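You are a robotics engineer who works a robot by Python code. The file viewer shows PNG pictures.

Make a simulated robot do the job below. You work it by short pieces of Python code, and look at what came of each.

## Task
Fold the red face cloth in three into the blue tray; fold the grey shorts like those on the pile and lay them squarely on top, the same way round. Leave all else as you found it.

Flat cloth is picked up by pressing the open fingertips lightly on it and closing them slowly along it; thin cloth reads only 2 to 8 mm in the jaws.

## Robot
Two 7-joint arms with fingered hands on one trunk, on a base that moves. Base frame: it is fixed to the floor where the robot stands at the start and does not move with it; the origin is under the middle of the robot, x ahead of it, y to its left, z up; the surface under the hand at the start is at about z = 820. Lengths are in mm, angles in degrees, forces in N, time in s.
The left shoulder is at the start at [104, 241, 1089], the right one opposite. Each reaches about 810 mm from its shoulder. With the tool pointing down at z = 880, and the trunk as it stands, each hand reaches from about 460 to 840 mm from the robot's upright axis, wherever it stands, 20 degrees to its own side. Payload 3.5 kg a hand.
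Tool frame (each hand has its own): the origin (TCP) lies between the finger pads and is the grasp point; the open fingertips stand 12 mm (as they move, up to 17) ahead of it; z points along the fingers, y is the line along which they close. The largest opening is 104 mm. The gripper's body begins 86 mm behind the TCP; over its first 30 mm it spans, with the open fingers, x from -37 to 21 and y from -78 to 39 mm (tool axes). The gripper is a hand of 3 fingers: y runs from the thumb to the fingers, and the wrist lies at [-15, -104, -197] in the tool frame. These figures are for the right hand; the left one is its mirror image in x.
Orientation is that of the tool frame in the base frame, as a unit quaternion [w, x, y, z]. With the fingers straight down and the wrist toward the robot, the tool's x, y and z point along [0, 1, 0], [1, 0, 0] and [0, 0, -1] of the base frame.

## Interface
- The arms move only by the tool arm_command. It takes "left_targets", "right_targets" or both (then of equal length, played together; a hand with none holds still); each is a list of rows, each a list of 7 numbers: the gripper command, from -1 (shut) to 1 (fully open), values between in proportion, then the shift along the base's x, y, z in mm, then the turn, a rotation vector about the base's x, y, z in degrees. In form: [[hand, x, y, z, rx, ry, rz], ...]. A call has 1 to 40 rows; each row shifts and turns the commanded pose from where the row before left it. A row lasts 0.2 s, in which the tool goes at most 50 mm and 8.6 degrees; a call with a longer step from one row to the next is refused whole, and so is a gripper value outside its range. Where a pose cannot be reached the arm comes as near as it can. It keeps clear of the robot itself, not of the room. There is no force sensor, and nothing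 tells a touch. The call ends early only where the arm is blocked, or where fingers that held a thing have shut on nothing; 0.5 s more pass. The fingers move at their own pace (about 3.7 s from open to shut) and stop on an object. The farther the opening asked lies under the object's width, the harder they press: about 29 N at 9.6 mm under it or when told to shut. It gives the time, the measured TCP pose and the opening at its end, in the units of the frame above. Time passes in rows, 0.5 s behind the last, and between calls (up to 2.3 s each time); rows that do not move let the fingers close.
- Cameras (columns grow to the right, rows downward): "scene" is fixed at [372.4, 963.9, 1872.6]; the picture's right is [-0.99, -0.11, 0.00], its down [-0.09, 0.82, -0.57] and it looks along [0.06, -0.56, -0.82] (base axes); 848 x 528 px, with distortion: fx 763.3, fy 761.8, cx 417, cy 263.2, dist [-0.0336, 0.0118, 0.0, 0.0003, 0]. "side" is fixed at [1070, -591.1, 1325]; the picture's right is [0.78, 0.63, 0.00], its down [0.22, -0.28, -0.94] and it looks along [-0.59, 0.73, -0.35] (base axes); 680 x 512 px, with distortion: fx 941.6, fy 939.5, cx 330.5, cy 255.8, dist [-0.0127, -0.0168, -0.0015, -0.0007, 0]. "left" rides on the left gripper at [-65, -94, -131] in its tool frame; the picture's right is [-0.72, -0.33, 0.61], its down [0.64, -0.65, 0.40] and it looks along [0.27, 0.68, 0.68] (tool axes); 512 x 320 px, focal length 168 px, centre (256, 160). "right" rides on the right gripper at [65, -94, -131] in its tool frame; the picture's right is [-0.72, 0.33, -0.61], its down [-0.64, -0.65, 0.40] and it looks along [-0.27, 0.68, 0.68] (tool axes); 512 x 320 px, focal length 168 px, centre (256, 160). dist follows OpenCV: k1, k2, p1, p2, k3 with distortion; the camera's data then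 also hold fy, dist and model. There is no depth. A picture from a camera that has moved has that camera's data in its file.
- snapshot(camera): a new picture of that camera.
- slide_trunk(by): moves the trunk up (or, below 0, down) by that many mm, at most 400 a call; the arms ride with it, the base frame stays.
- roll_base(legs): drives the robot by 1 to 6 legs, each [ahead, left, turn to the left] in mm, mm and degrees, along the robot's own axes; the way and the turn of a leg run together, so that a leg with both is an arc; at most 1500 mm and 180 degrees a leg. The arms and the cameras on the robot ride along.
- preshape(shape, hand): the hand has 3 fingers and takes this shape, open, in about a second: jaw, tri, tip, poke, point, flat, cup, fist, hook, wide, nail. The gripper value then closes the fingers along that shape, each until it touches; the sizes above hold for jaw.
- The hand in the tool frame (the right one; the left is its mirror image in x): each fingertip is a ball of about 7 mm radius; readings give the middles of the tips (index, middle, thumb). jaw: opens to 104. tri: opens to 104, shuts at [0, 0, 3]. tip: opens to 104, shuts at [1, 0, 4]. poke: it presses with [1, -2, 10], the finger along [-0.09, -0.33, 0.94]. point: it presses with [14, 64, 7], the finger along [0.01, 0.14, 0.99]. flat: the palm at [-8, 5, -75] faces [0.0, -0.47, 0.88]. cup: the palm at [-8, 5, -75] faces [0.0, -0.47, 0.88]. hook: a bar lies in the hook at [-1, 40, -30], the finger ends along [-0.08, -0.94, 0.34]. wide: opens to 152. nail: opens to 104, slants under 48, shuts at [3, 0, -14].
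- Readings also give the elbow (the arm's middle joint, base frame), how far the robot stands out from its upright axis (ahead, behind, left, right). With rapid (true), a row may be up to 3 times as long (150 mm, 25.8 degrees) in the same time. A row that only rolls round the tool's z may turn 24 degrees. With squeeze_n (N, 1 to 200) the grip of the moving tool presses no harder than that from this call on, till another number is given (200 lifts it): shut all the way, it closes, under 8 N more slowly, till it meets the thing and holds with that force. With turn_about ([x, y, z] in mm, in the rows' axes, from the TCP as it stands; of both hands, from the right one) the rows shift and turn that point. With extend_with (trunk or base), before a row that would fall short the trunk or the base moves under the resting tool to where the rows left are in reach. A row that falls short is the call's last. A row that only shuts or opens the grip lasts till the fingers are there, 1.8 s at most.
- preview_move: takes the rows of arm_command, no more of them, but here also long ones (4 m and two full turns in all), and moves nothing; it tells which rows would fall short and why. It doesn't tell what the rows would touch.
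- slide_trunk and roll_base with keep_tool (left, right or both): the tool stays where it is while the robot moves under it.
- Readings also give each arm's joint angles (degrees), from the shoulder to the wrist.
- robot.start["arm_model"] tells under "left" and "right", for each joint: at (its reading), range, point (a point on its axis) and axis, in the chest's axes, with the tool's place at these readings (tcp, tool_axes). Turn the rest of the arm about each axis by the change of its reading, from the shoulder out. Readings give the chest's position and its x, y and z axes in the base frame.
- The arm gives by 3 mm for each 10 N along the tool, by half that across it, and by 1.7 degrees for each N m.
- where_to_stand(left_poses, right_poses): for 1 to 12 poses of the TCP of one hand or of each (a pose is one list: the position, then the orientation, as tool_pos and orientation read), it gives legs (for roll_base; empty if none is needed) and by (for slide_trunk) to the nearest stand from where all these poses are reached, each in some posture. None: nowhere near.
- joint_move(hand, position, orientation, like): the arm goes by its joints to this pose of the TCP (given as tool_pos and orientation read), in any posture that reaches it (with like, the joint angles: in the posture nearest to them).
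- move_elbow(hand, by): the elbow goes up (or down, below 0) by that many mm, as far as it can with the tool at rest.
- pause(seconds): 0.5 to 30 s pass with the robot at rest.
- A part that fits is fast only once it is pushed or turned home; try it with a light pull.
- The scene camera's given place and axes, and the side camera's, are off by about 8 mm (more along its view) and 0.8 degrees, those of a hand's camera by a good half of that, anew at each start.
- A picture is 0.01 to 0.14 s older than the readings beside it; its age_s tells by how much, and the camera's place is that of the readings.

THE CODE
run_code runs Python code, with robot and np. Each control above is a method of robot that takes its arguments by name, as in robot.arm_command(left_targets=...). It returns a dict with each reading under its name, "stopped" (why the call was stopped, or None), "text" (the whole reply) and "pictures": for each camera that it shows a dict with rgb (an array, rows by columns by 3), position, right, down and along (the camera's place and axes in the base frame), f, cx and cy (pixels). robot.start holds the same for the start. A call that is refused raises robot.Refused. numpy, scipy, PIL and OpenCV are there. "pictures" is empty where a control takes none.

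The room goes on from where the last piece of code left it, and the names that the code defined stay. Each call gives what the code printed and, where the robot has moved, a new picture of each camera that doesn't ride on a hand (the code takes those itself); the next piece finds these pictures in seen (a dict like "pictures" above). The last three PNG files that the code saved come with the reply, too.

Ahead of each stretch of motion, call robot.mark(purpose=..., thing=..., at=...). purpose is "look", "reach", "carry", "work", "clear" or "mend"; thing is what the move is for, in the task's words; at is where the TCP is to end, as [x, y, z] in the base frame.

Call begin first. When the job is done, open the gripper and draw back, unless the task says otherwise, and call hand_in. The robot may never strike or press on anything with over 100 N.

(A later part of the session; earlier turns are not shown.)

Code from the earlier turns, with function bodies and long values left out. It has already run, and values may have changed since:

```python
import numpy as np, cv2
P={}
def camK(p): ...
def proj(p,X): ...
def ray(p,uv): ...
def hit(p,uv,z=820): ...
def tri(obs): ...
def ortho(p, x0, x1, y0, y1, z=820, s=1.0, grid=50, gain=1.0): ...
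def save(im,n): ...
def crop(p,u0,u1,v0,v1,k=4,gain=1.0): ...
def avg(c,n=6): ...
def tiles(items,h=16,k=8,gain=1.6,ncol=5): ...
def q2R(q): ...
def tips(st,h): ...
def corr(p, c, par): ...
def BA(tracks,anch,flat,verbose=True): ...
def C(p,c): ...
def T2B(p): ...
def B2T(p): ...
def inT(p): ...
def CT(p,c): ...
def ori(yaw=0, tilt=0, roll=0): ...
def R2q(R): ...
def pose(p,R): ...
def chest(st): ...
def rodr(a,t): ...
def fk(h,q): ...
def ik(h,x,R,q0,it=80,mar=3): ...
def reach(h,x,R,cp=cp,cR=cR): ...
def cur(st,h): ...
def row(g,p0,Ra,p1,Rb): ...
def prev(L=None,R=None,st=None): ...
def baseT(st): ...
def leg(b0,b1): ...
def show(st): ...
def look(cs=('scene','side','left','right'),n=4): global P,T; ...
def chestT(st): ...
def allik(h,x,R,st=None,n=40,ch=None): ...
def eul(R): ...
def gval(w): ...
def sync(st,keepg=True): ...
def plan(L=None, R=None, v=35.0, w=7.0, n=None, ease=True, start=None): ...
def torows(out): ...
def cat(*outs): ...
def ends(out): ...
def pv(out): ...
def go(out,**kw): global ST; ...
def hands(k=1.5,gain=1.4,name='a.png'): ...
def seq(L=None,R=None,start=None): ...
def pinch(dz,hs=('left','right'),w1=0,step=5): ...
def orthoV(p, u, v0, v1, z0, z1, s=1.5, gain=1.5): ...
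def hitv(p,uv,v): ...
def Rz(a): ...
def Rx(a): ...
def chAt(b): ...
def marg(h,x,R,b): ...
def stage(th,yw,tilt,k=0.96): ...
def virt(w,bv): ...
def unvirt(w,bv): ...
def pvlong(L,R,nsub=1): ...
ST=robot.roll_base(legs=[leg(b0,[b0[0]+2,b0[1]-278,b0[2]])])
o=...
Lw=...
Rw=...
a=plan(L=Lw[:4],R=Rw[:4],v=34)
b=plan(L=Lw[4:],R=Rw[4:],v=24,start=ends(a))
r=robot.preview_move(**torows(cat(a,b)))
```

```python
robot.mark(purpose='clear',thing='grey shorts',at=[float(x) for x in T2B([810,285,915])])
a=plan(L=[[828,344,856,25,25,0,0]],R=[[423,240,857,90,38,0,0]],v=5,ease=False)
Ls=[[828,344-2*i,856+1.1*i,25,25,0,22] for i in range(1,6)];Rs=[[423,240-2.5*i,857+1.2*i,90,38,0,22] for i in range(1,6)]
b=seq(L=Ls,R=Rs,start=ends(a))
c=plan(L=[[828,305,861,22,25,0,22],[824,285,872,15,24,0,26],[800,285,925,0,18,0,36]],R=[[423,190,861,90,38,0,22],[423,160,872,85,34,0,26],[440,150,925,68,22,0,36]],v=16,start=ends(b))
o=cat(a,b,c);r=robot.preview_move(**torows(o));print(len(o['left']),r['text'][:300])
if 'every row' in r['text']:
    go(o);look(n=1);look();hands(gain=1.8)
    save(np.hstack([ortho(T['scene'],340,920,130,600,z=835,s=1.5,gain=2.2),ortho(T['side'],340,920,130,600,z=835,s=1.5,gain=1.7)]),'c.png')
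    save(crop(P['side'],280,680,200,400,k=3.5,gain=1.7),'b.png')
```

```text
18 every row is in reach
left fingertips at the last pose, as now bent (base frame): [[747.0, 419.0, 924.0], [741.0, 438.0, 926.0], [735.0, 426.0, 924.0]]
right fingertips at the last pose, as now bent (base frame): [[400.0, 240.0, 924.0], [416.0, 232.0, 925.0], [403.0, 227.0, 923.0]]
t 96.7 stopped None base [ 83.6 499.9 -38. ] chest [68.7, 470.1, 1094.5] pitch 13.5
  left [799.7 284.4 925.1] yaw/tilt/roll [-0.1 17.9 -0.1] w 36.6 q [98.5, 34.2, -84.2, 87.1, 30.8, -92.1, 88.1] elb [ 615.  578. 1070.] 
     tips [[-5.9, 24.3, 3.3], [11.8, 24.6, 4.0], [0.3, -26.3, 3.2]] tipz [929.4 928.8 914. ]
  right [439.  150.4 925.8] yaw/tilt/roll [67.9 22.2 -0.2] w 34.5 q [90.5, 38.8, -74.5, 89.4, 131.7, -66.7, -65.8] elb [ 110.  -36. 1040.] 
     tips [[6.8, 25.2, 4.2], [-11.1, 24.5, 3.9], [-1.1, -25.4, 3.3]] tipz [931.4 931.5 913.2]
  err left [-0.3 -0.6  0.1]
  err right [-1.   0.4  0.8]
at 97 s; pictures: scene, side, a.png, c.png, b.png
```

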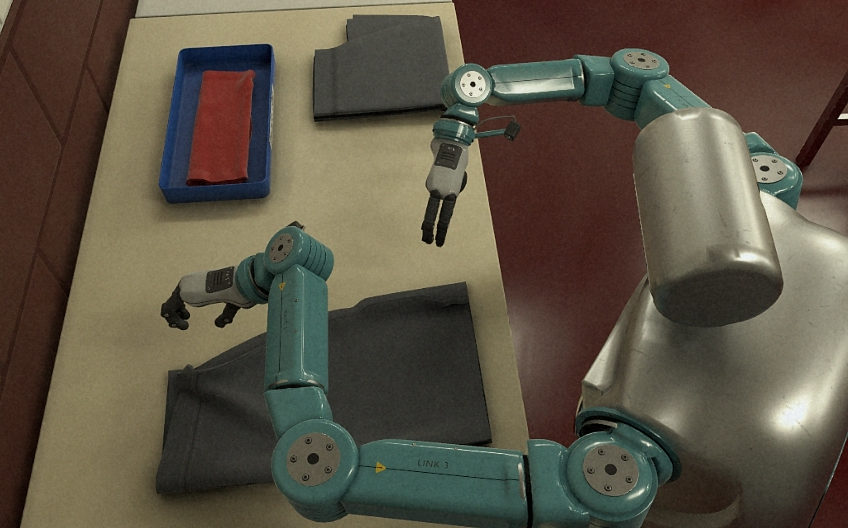

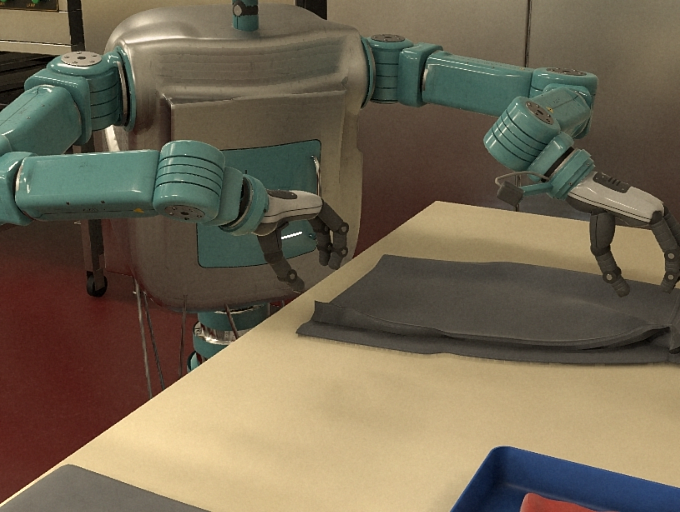

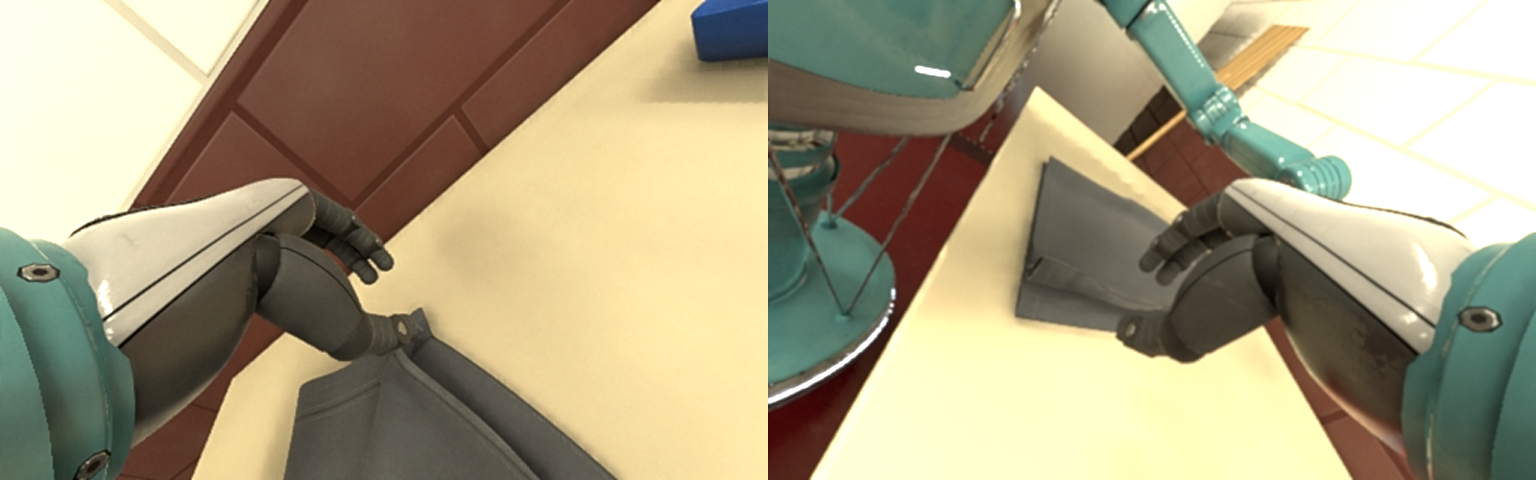

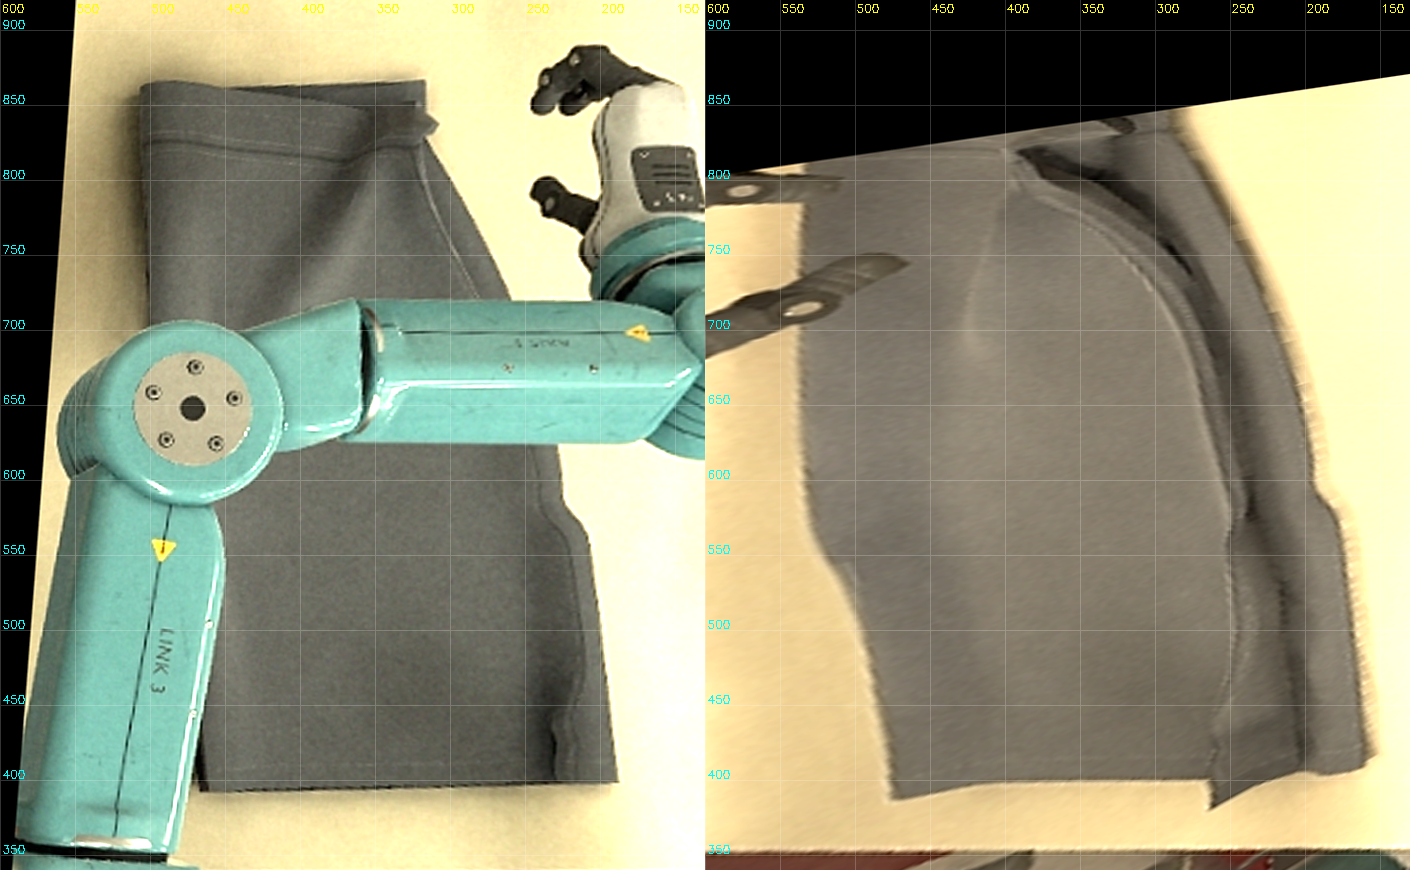

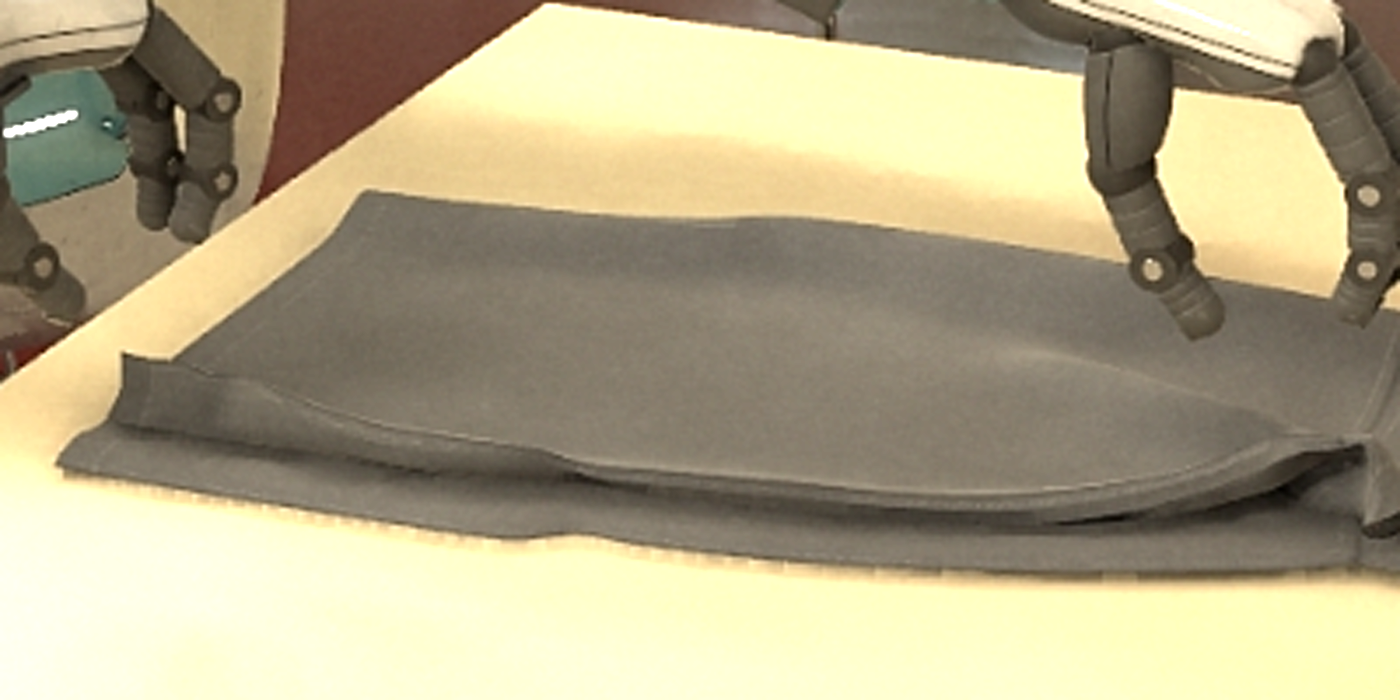

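```python
robot.mark(purpose='reach',thing='grey shorts',at=[float(x) for x in T2B([595,460,836])])
lg=leg(baseT(ST),[-105,362,0]);print(lg)
ST=robot.roll_base(legs=[lg]);show(ST);sync(ST)
look(n=1);look();hands(gain=1.8)
save(np.hstack([ortho(T['scene'],340,920,130,600,z=835,s=1.5,gain=2.2),ortho(T['left'],340,920,130,600,z=835,s=1.5,gain=1.9)]),'c.png')
save(crop(P['side'],280,680,200,400,k=3.5,gain=1.7),'b.png')
```

```text
[-135.8948658462267, -195.41291525452823, 38.02438026230345]
t 99.1 stopped None base [-103.2  365.4   -0. ] chest [-84.4, 355.5, 1094.6] pitch 13.5
  left [592.2 634.8 925.3] yaw/tilt/roll [38.2 18.   0. ] w 36.6 q [98.5, 34.2, -84.2, 87.1, 30.8, -92.2, 88.2] elb [ 265.  751. 1070.] 
     tips [[-5.9, 24.3, 3.3], [11.8, 24.6, 4.0], [0.3, -26.3, 3.2]] tipz [929.6 929.1 914.1]
  right [391.8 307.  926. ] yaw/tilt/roll [106.2  22.2  -0.2] w 34.5 q [90.4, 38.7, -74.4, 89.2, 131.7, -66.7, -65.9] elb [ 250.  -42. 1040.] 
     tips [[6.8, 25.2, 4.2], [-11.1, 24.5, 3.9], [-1.1, -25.4, 3.3]] tipz [931.6 931.7 913.3]
at 99 s; pictures: scene, side, a.png, c.png, b.png
```

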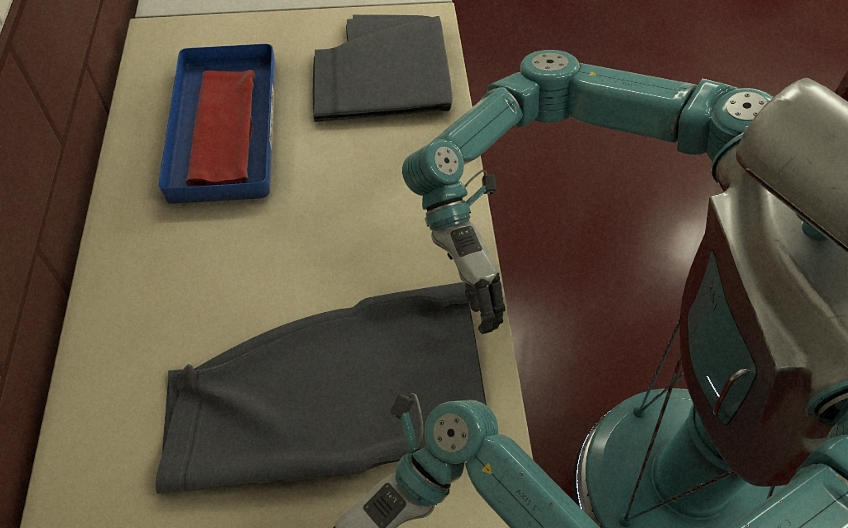

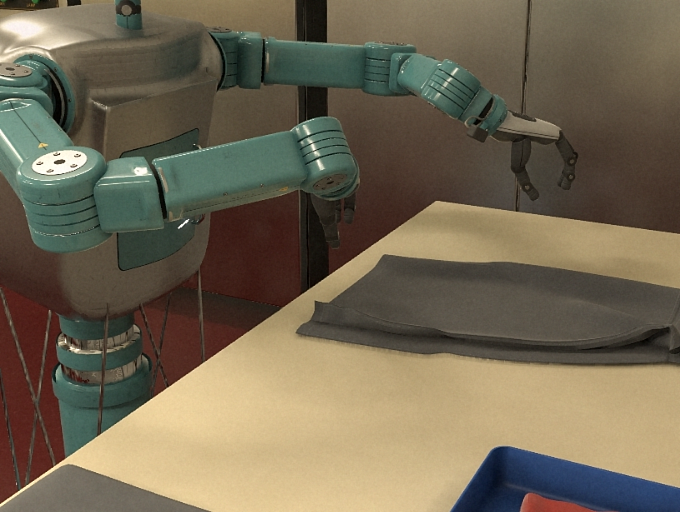

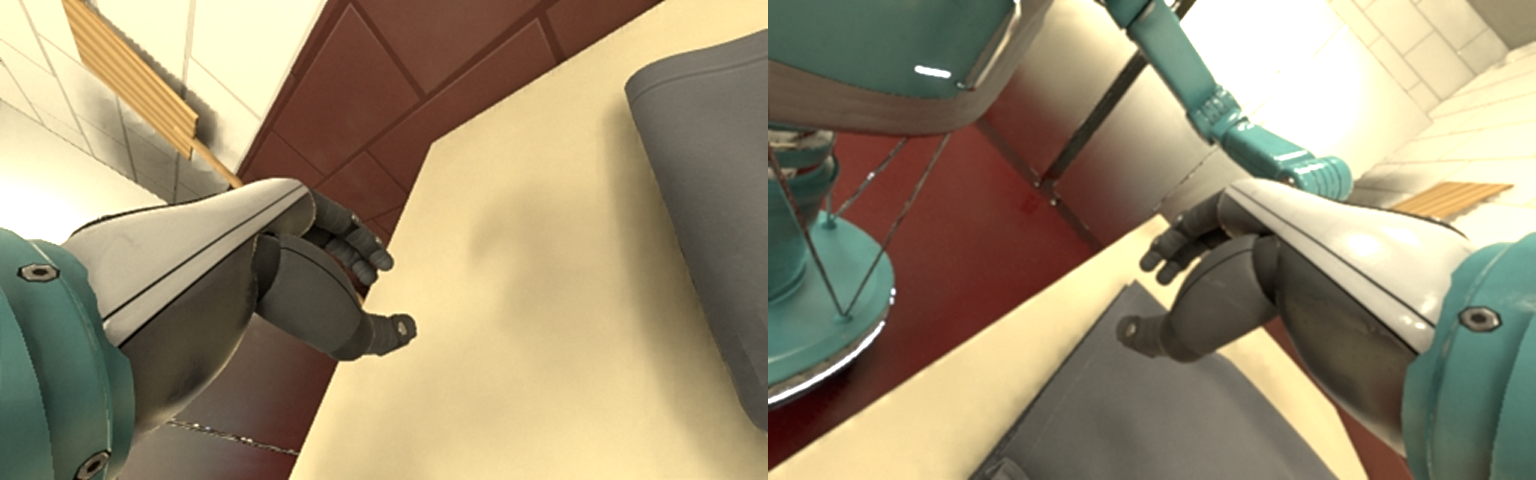

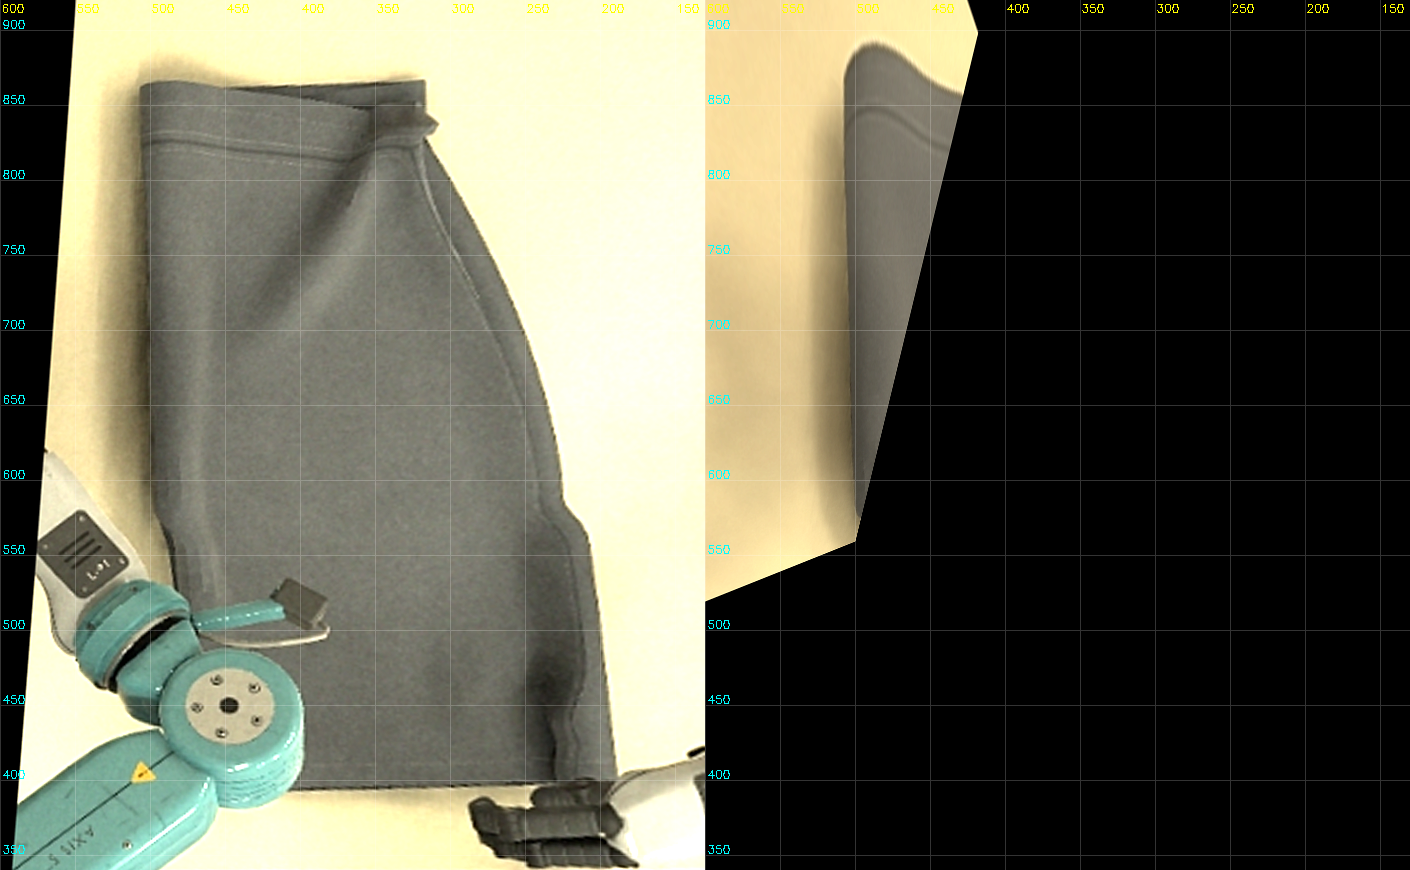

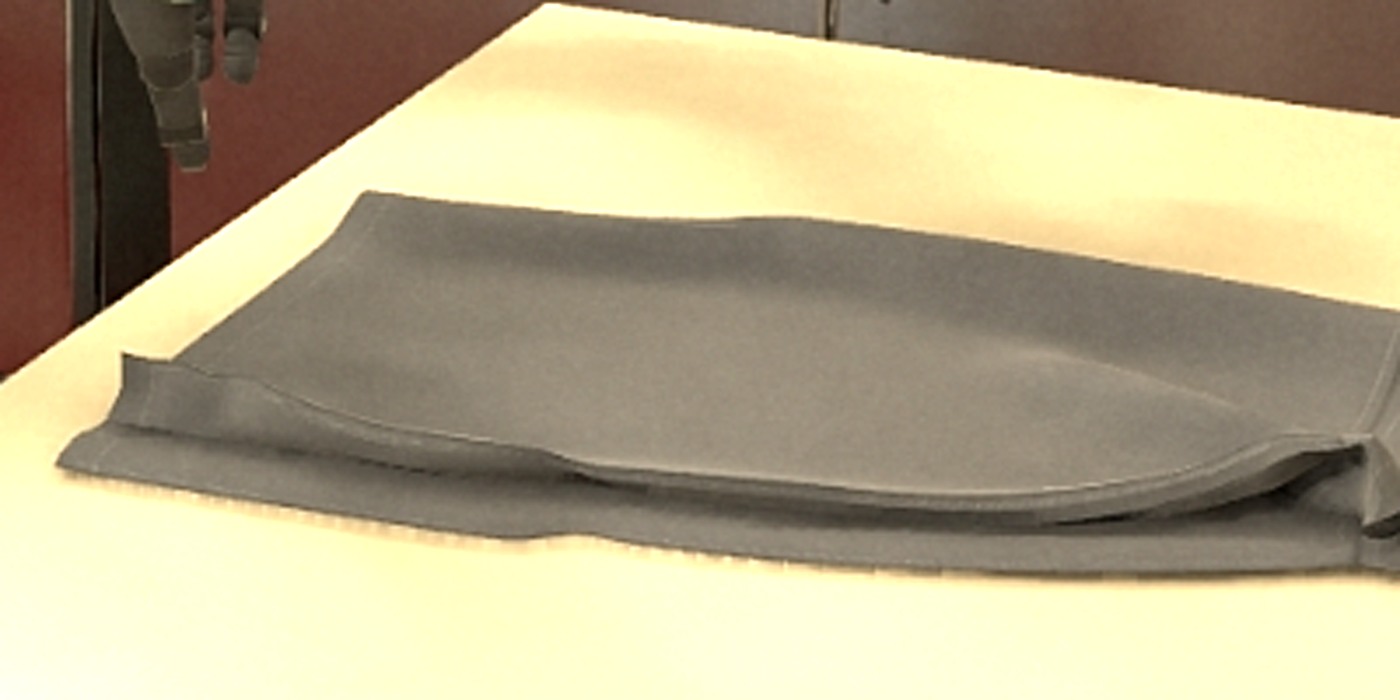

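```python
a=plan(L=[[594,570,920,22,11,0,55],[595,510,905,8,4,0,72],[595,490,898,4,2,0,72]],R=[[415,295,905,55,10,0,42],[432,275,868,8,1,0,45],[434,258,849,0,0,0,45]],v=30,w=7.8)
b=plan(L=[[595,478,893,2,1,0,72],[595,468,889,0,0,0,72]],R=[[433,222,846.5,0,0,0,45],[432,184,846,0,0,0,45]],v=12,start=ends(a),ease=False)
c=plan(L=[[595,464,887,0,0,0,72],[595,461,886,0,0,0,72],[595,460,885,0,0,0,72]],R=[[440,172,862,0,0,0,48],[510,205,890,0,0,0,62],[595,265,885,0,0,0,72]],v=30,start=ends(b))
o=cat(a,b,c);r=robot.preview_move(**torows(o));print(len(o['left']),r['text'][:300])
if 'every row' in r['text']:
    robot.mark(purpose='work',thing='grey shorts',at=[float(x) for x in T2B([432,184,846])])
    go(cat(a,b))
    robot.mark(purpose='reach',thing='grey shorts',at=[float(x) for x in T2B([595,265,836])])
    go(c);look(n=1);look();hands(gain=1.8)
    save(np.hstack([ortho(T[k],340,920,130,560,z=833,s=1.2,gain=g) for k,g in(('scene',2.2),('left',1.9),('right',1.9))]),'c.png')
    save(crop(P['side'],280,680,200,400,k=3.5,gain=1.7),'b.png')
```

```text
31 every row is in reach
left fingertips at the last pose, as now bent (base frame): [[527.0, 559.0, 881.0], [525.0, 576.0, 881.0], [477.0, 556.0, 882.0]]
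right fingertips at the last pose, as now bent (base frame): [[561.0, 378.0, 881.0], [564.0, 362.0, 881.0], [513.0, 363.0, 882.0]]
t 104.1 stopped None base [-103.3  365.1   -0. ] chest [-84.5, 355.3, 1094.6] pitch 13.5
  left [595.  468.5 889. ] yaw/tilt/roll [-0.   0.1  0.1] w 69.3 q [97.3, 19.6, -80.0, 71.3, 52.5, -72.5, 53.9] elb [ 293.  680. 1063.] 
     tips [[-5.9, 41.7, 3.8], [11.4, 43.3, 4.9], [0.7, -44.4, 1.8]] tipz [885.3 884.2 887.1]
  right [431.4 184.1 845.8] yaw/tilt/roll [ 0.1 -0.  -0.2] w 43.5 q [101.7, 49.5, -97.5, 121.9, 47.5, -74.4, 80.2] elb [ 219.  -86. 1079.] 
     tips [[6.1, 29.2, 4.1], [-11.2, 29.4, 4.4], [0.0, -29.8, 2.8]] tipz [841.7 841.4 843. ]
  err left [-0.   0.5 -0. ]
  err right [-0.6  0.1 -0.2]
t 106.4 stopped None base [-103.3  365.1   -0. ] chest [-84.9, 355.2, 1095.5] pitch 13.5
  left [595.2 460.6 885.1] yaw/tilt/roll [-0.   0.1  0.1] w 69.3 q [96.9, 18.3, -80.2, 70.3, 51.9, -72.2, 54.4] elb [ 294.  673. 1062.] 
     tips [[-5.9, 41.7, 3.8], [11.4, 43.3, 4.9], [0.7, -44.4, 1.8]] tipz [881.4 880.3 883.2]
  right [594.2 265.5 884.5] yaw/tilt/roll [ 0.1 -0.  -0.2] w 71.7 q [103.9, 19.5, -92.5, 71.0, 60.1, -66.3, 58.6] elb [ 294.   51. 1092.] 
     tips [[5.9, 42.1, 4.4], [-11.4, 43.0, 3.8], [0.4, -44.1, 2.6]] tipz [880.1 880.7 881.9]
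  err left [0.2 0.6 0.1]
  err right [-0.8  0.5 -0.5]
at 106 s; pictures: scene, side, a.png, c.png, b.png
```

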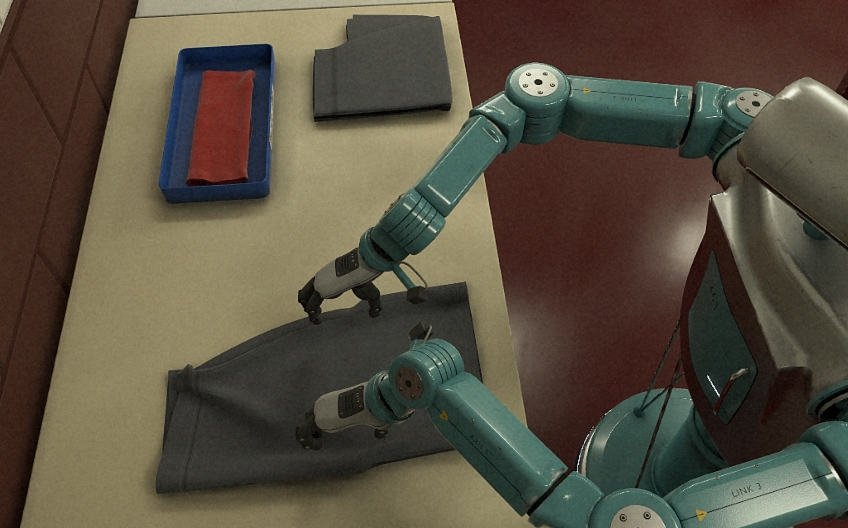

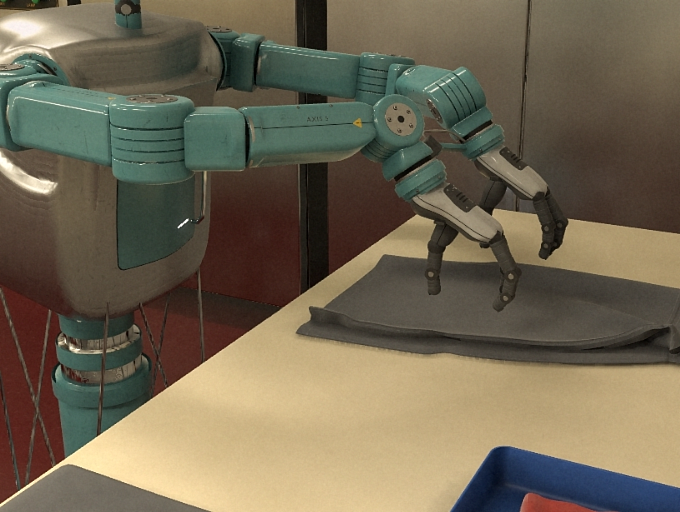

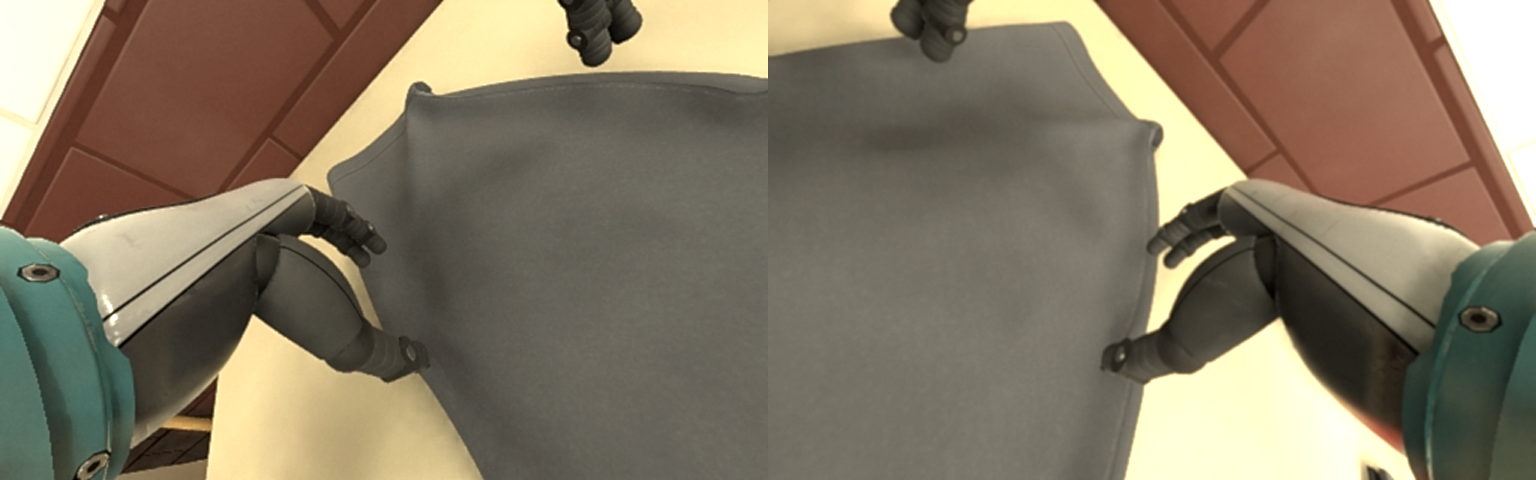

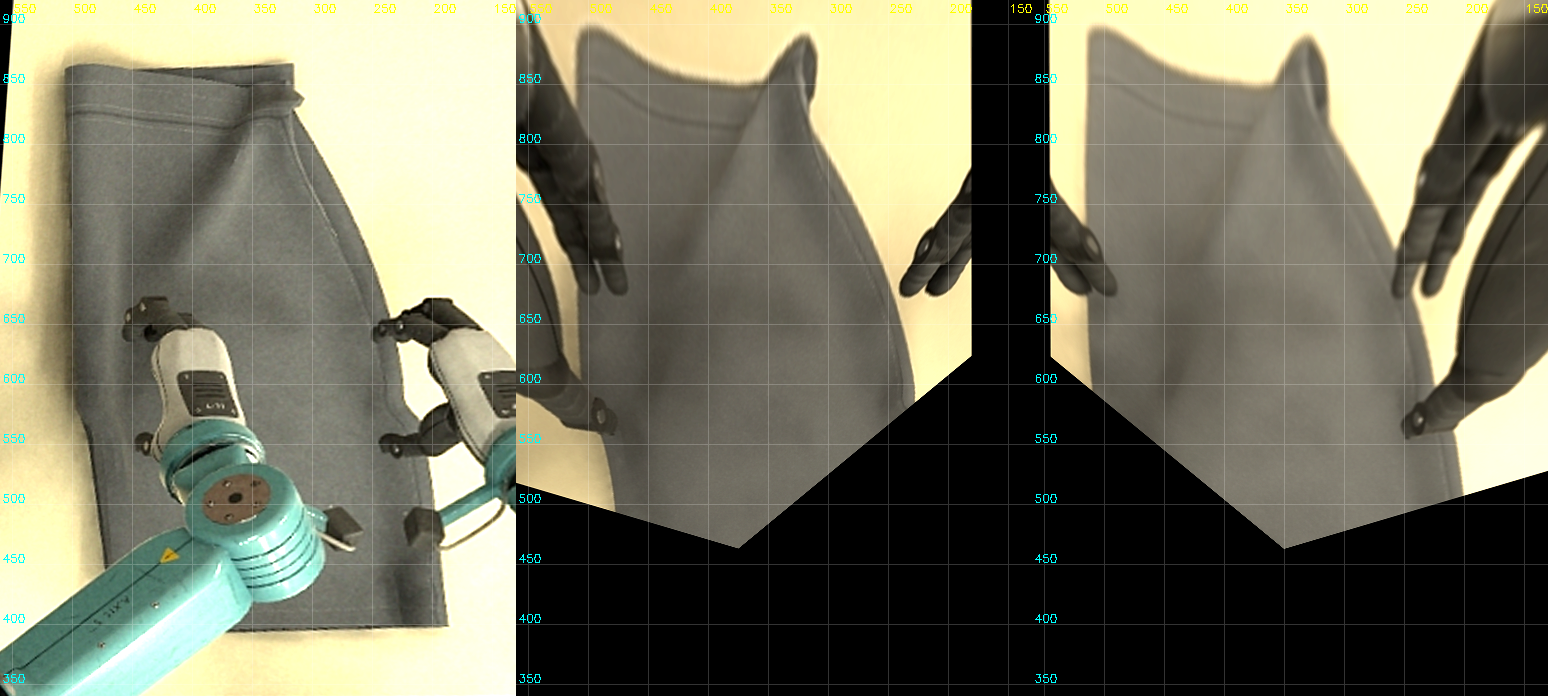

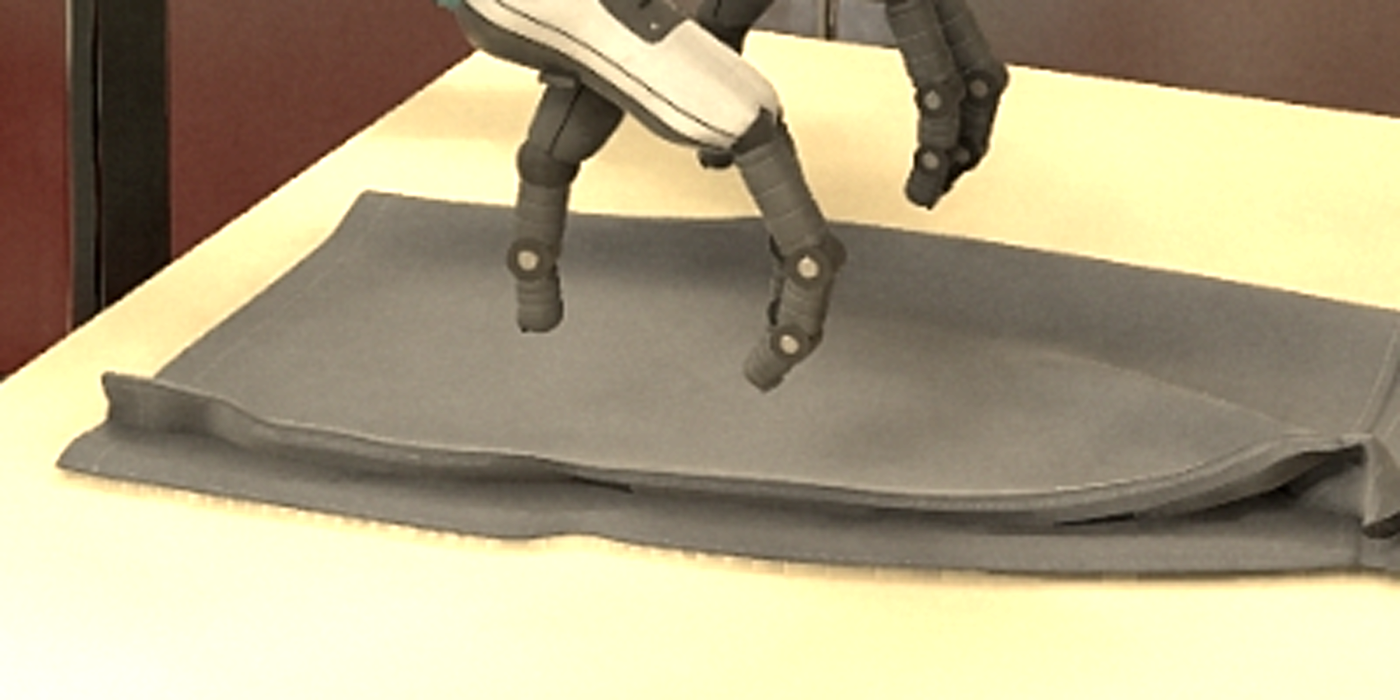

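```python
a=plan(L=[[590,460,850,0,0,0,72]],R=[[590,271,850,0,0,0,72]],v=18,ease=False)
b=plan(L=[[590,460,835,0,0,0,72]],R=[[590,271,835,0,0,0,72]],v=5,start=ends(a),ease=False)
o=cat(a,b);r=robot.preview_move(**torows(o));print(r['text'][:200])
if 'every row' in r['text']:
    robot.mark(purpose='reach',thing='grey shorts',at=[float(x) for x in T2B([590,460,835])])
    go(o);look(n=1);look();hands(gain=1.8)
    save(crop(P['side'],280,680,200,400,k=3.5,gain=1.7),'b.png')
```

```text
every row is in reach
left fingertips at the last pose, as now bent (base frame): [[540.0, 561.0, 831.0], [538.0, 578.0, 831.0], [454.0, 551.0, 832.0]]
right fingertips at the last pose, as now bent (
t 107.8 stopped None base [-103.4  365.1   -0. ] chest [-85.3, 355.2, 1095.4] pitch 13.4
  left [589.8 460.7 835.8] yaw/tilt/roll [0.1 0.2 0.1] w 69.3 q [91.8, 18.7, -81.7, 71.1, 47.4, -68.5, 57.2] elb [ 289.  676. 1035.] 
     tips [[-5.9, 41.7, 3.8], [11.4, 43.3, 4.9], [0.7, -44.4, 1.8]] tipz [832.1 831.1 833.9]
  right [589.5 271.2 836.4] yaw/tilt/roll [ 0.1  0.1 -0.2] w 71.7 q [99.8, 18.8, -95.5, 71.1, 55.9, -62.4, 62.9] elb [ 295.   55. 1069.] 
     tips [[6.0, 43.2, 4.2], [-11.4, 43.0, 3.8], [0.4, -44.1, 2.6]] tipz [832.3 832.7 833.7]
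  err left [-0.2  0.7  0.8]
  err right [-0.5  0.2  1.4]
at 108 s; pictures: scene, side, a.png, b.png
```

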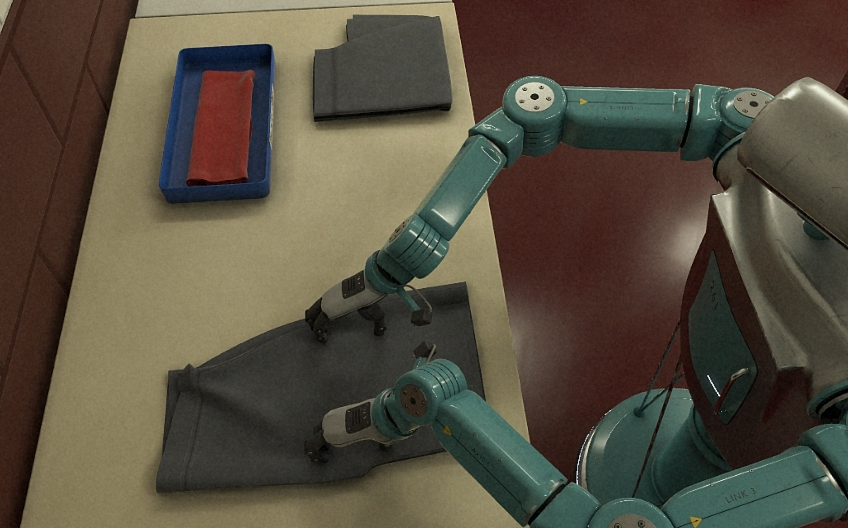

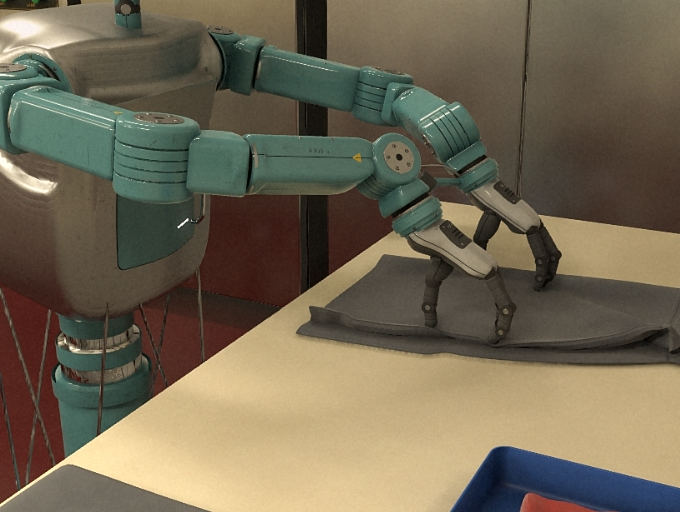

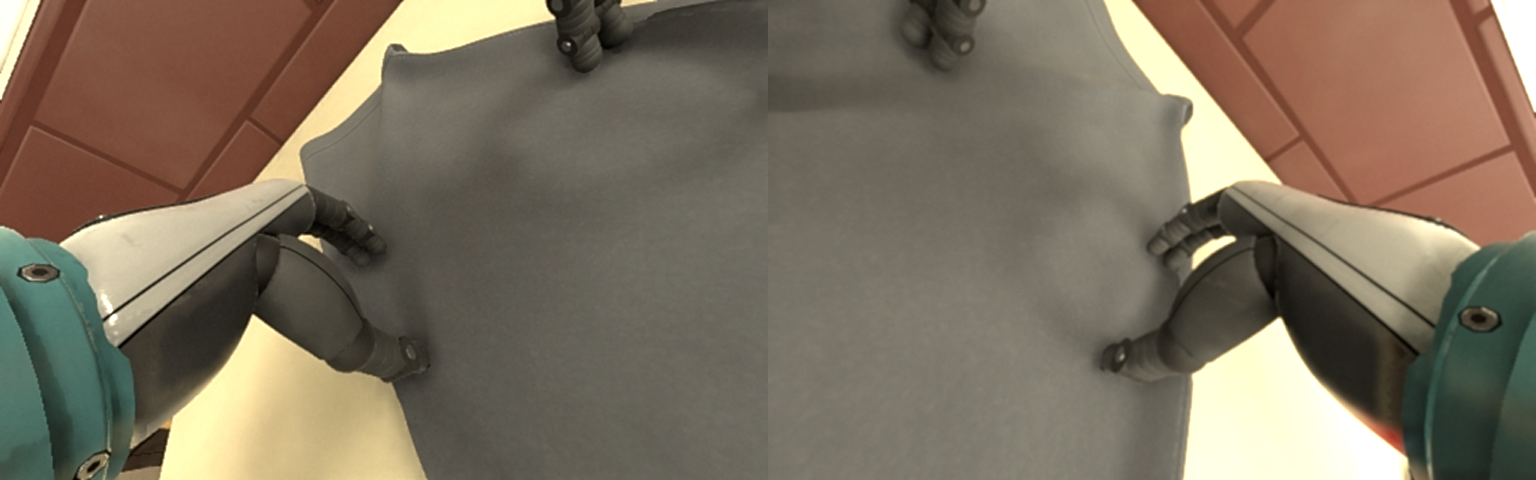

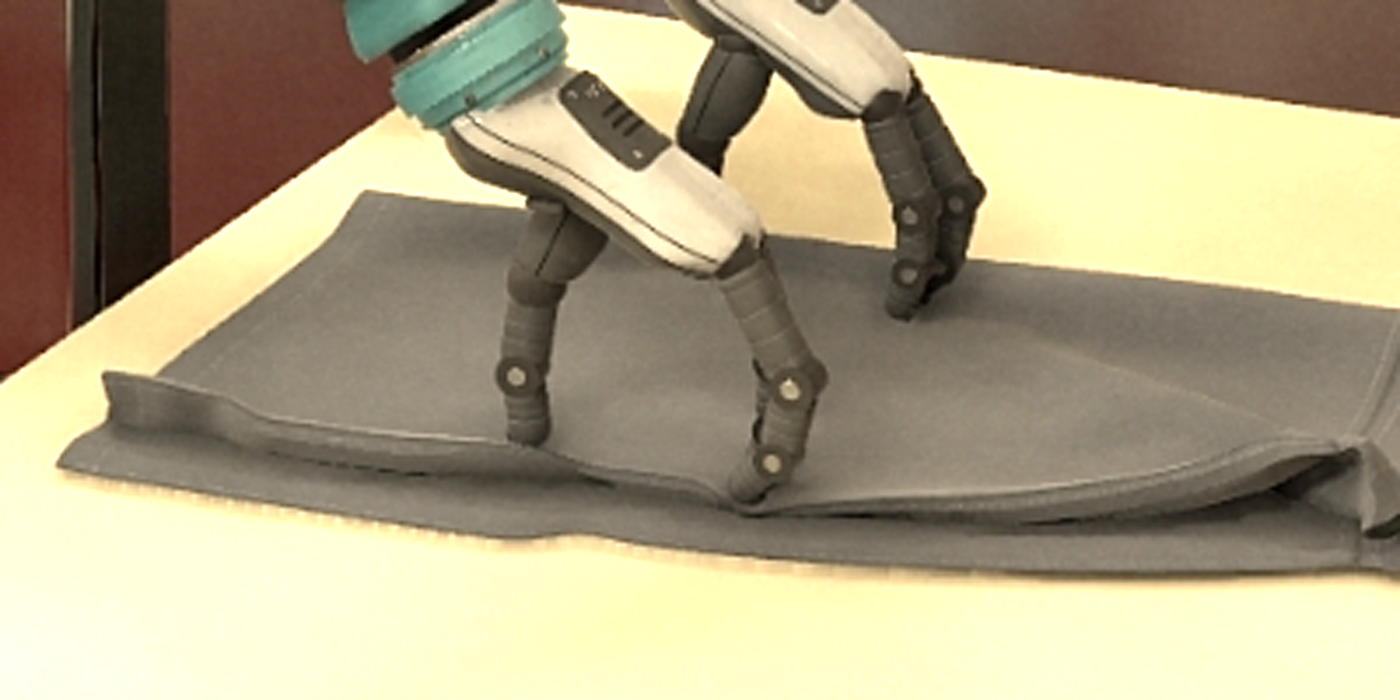

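```python
robot.mark(purpose='work',thing='grey shorts',at=[float(x) for x in T2B([590,460,833])])
go(pinch({'left':-2.3,'right':-1.8}));look(n=1);look();hands(gain=1.8)
save(crop(P['side'],280,680,200,400,k=3.5,gain=1.7),'b.png')
save(crop(P['scene'],140,510,260,510,k=4,gain=2.4),'c.png')
```

```text
t 113.5 stopped None base [-103.3  365.1   -0. ] chest [-85.6, 355.2, 1095.4] pitch 13.4
  left [590.  459.8 836. ] yaw/tilt/roll [-0.   0.4  0. ] w 10.8 q [91.7, 18.6, -81.6, 71.0, 47.3, -68.4, 57.2] elb [ 290.  675. 1035.] 
     tips [[-7.5, 12.3, 3.3], [11.0, 12.0, 3.4], [-2.5, -4.6, 0.2]] tipz [832.8 832.7 835.8]
  right [589.1 272.1 836. ] yaw/tilt/roll [ 0.1  0.2 -0.1] w 11.1 q [99.7, 18.8, -95.4, 71.2, 55.9, -62.2, 62.9] elb [ 295.   55. 1069.] 
     tips [[0.7, 12.3, 3.1], [-10.9, 12.1, 2.6], [-1.6, -3.6, -0.1]] tipz [832.9 833.5 836.1]
  err left [ 0.  -0.2  3.3]
  err right [-0.9  1.1  2.8]
at 114 s; pictures: scene, side, a.png, b.png, c.png
```

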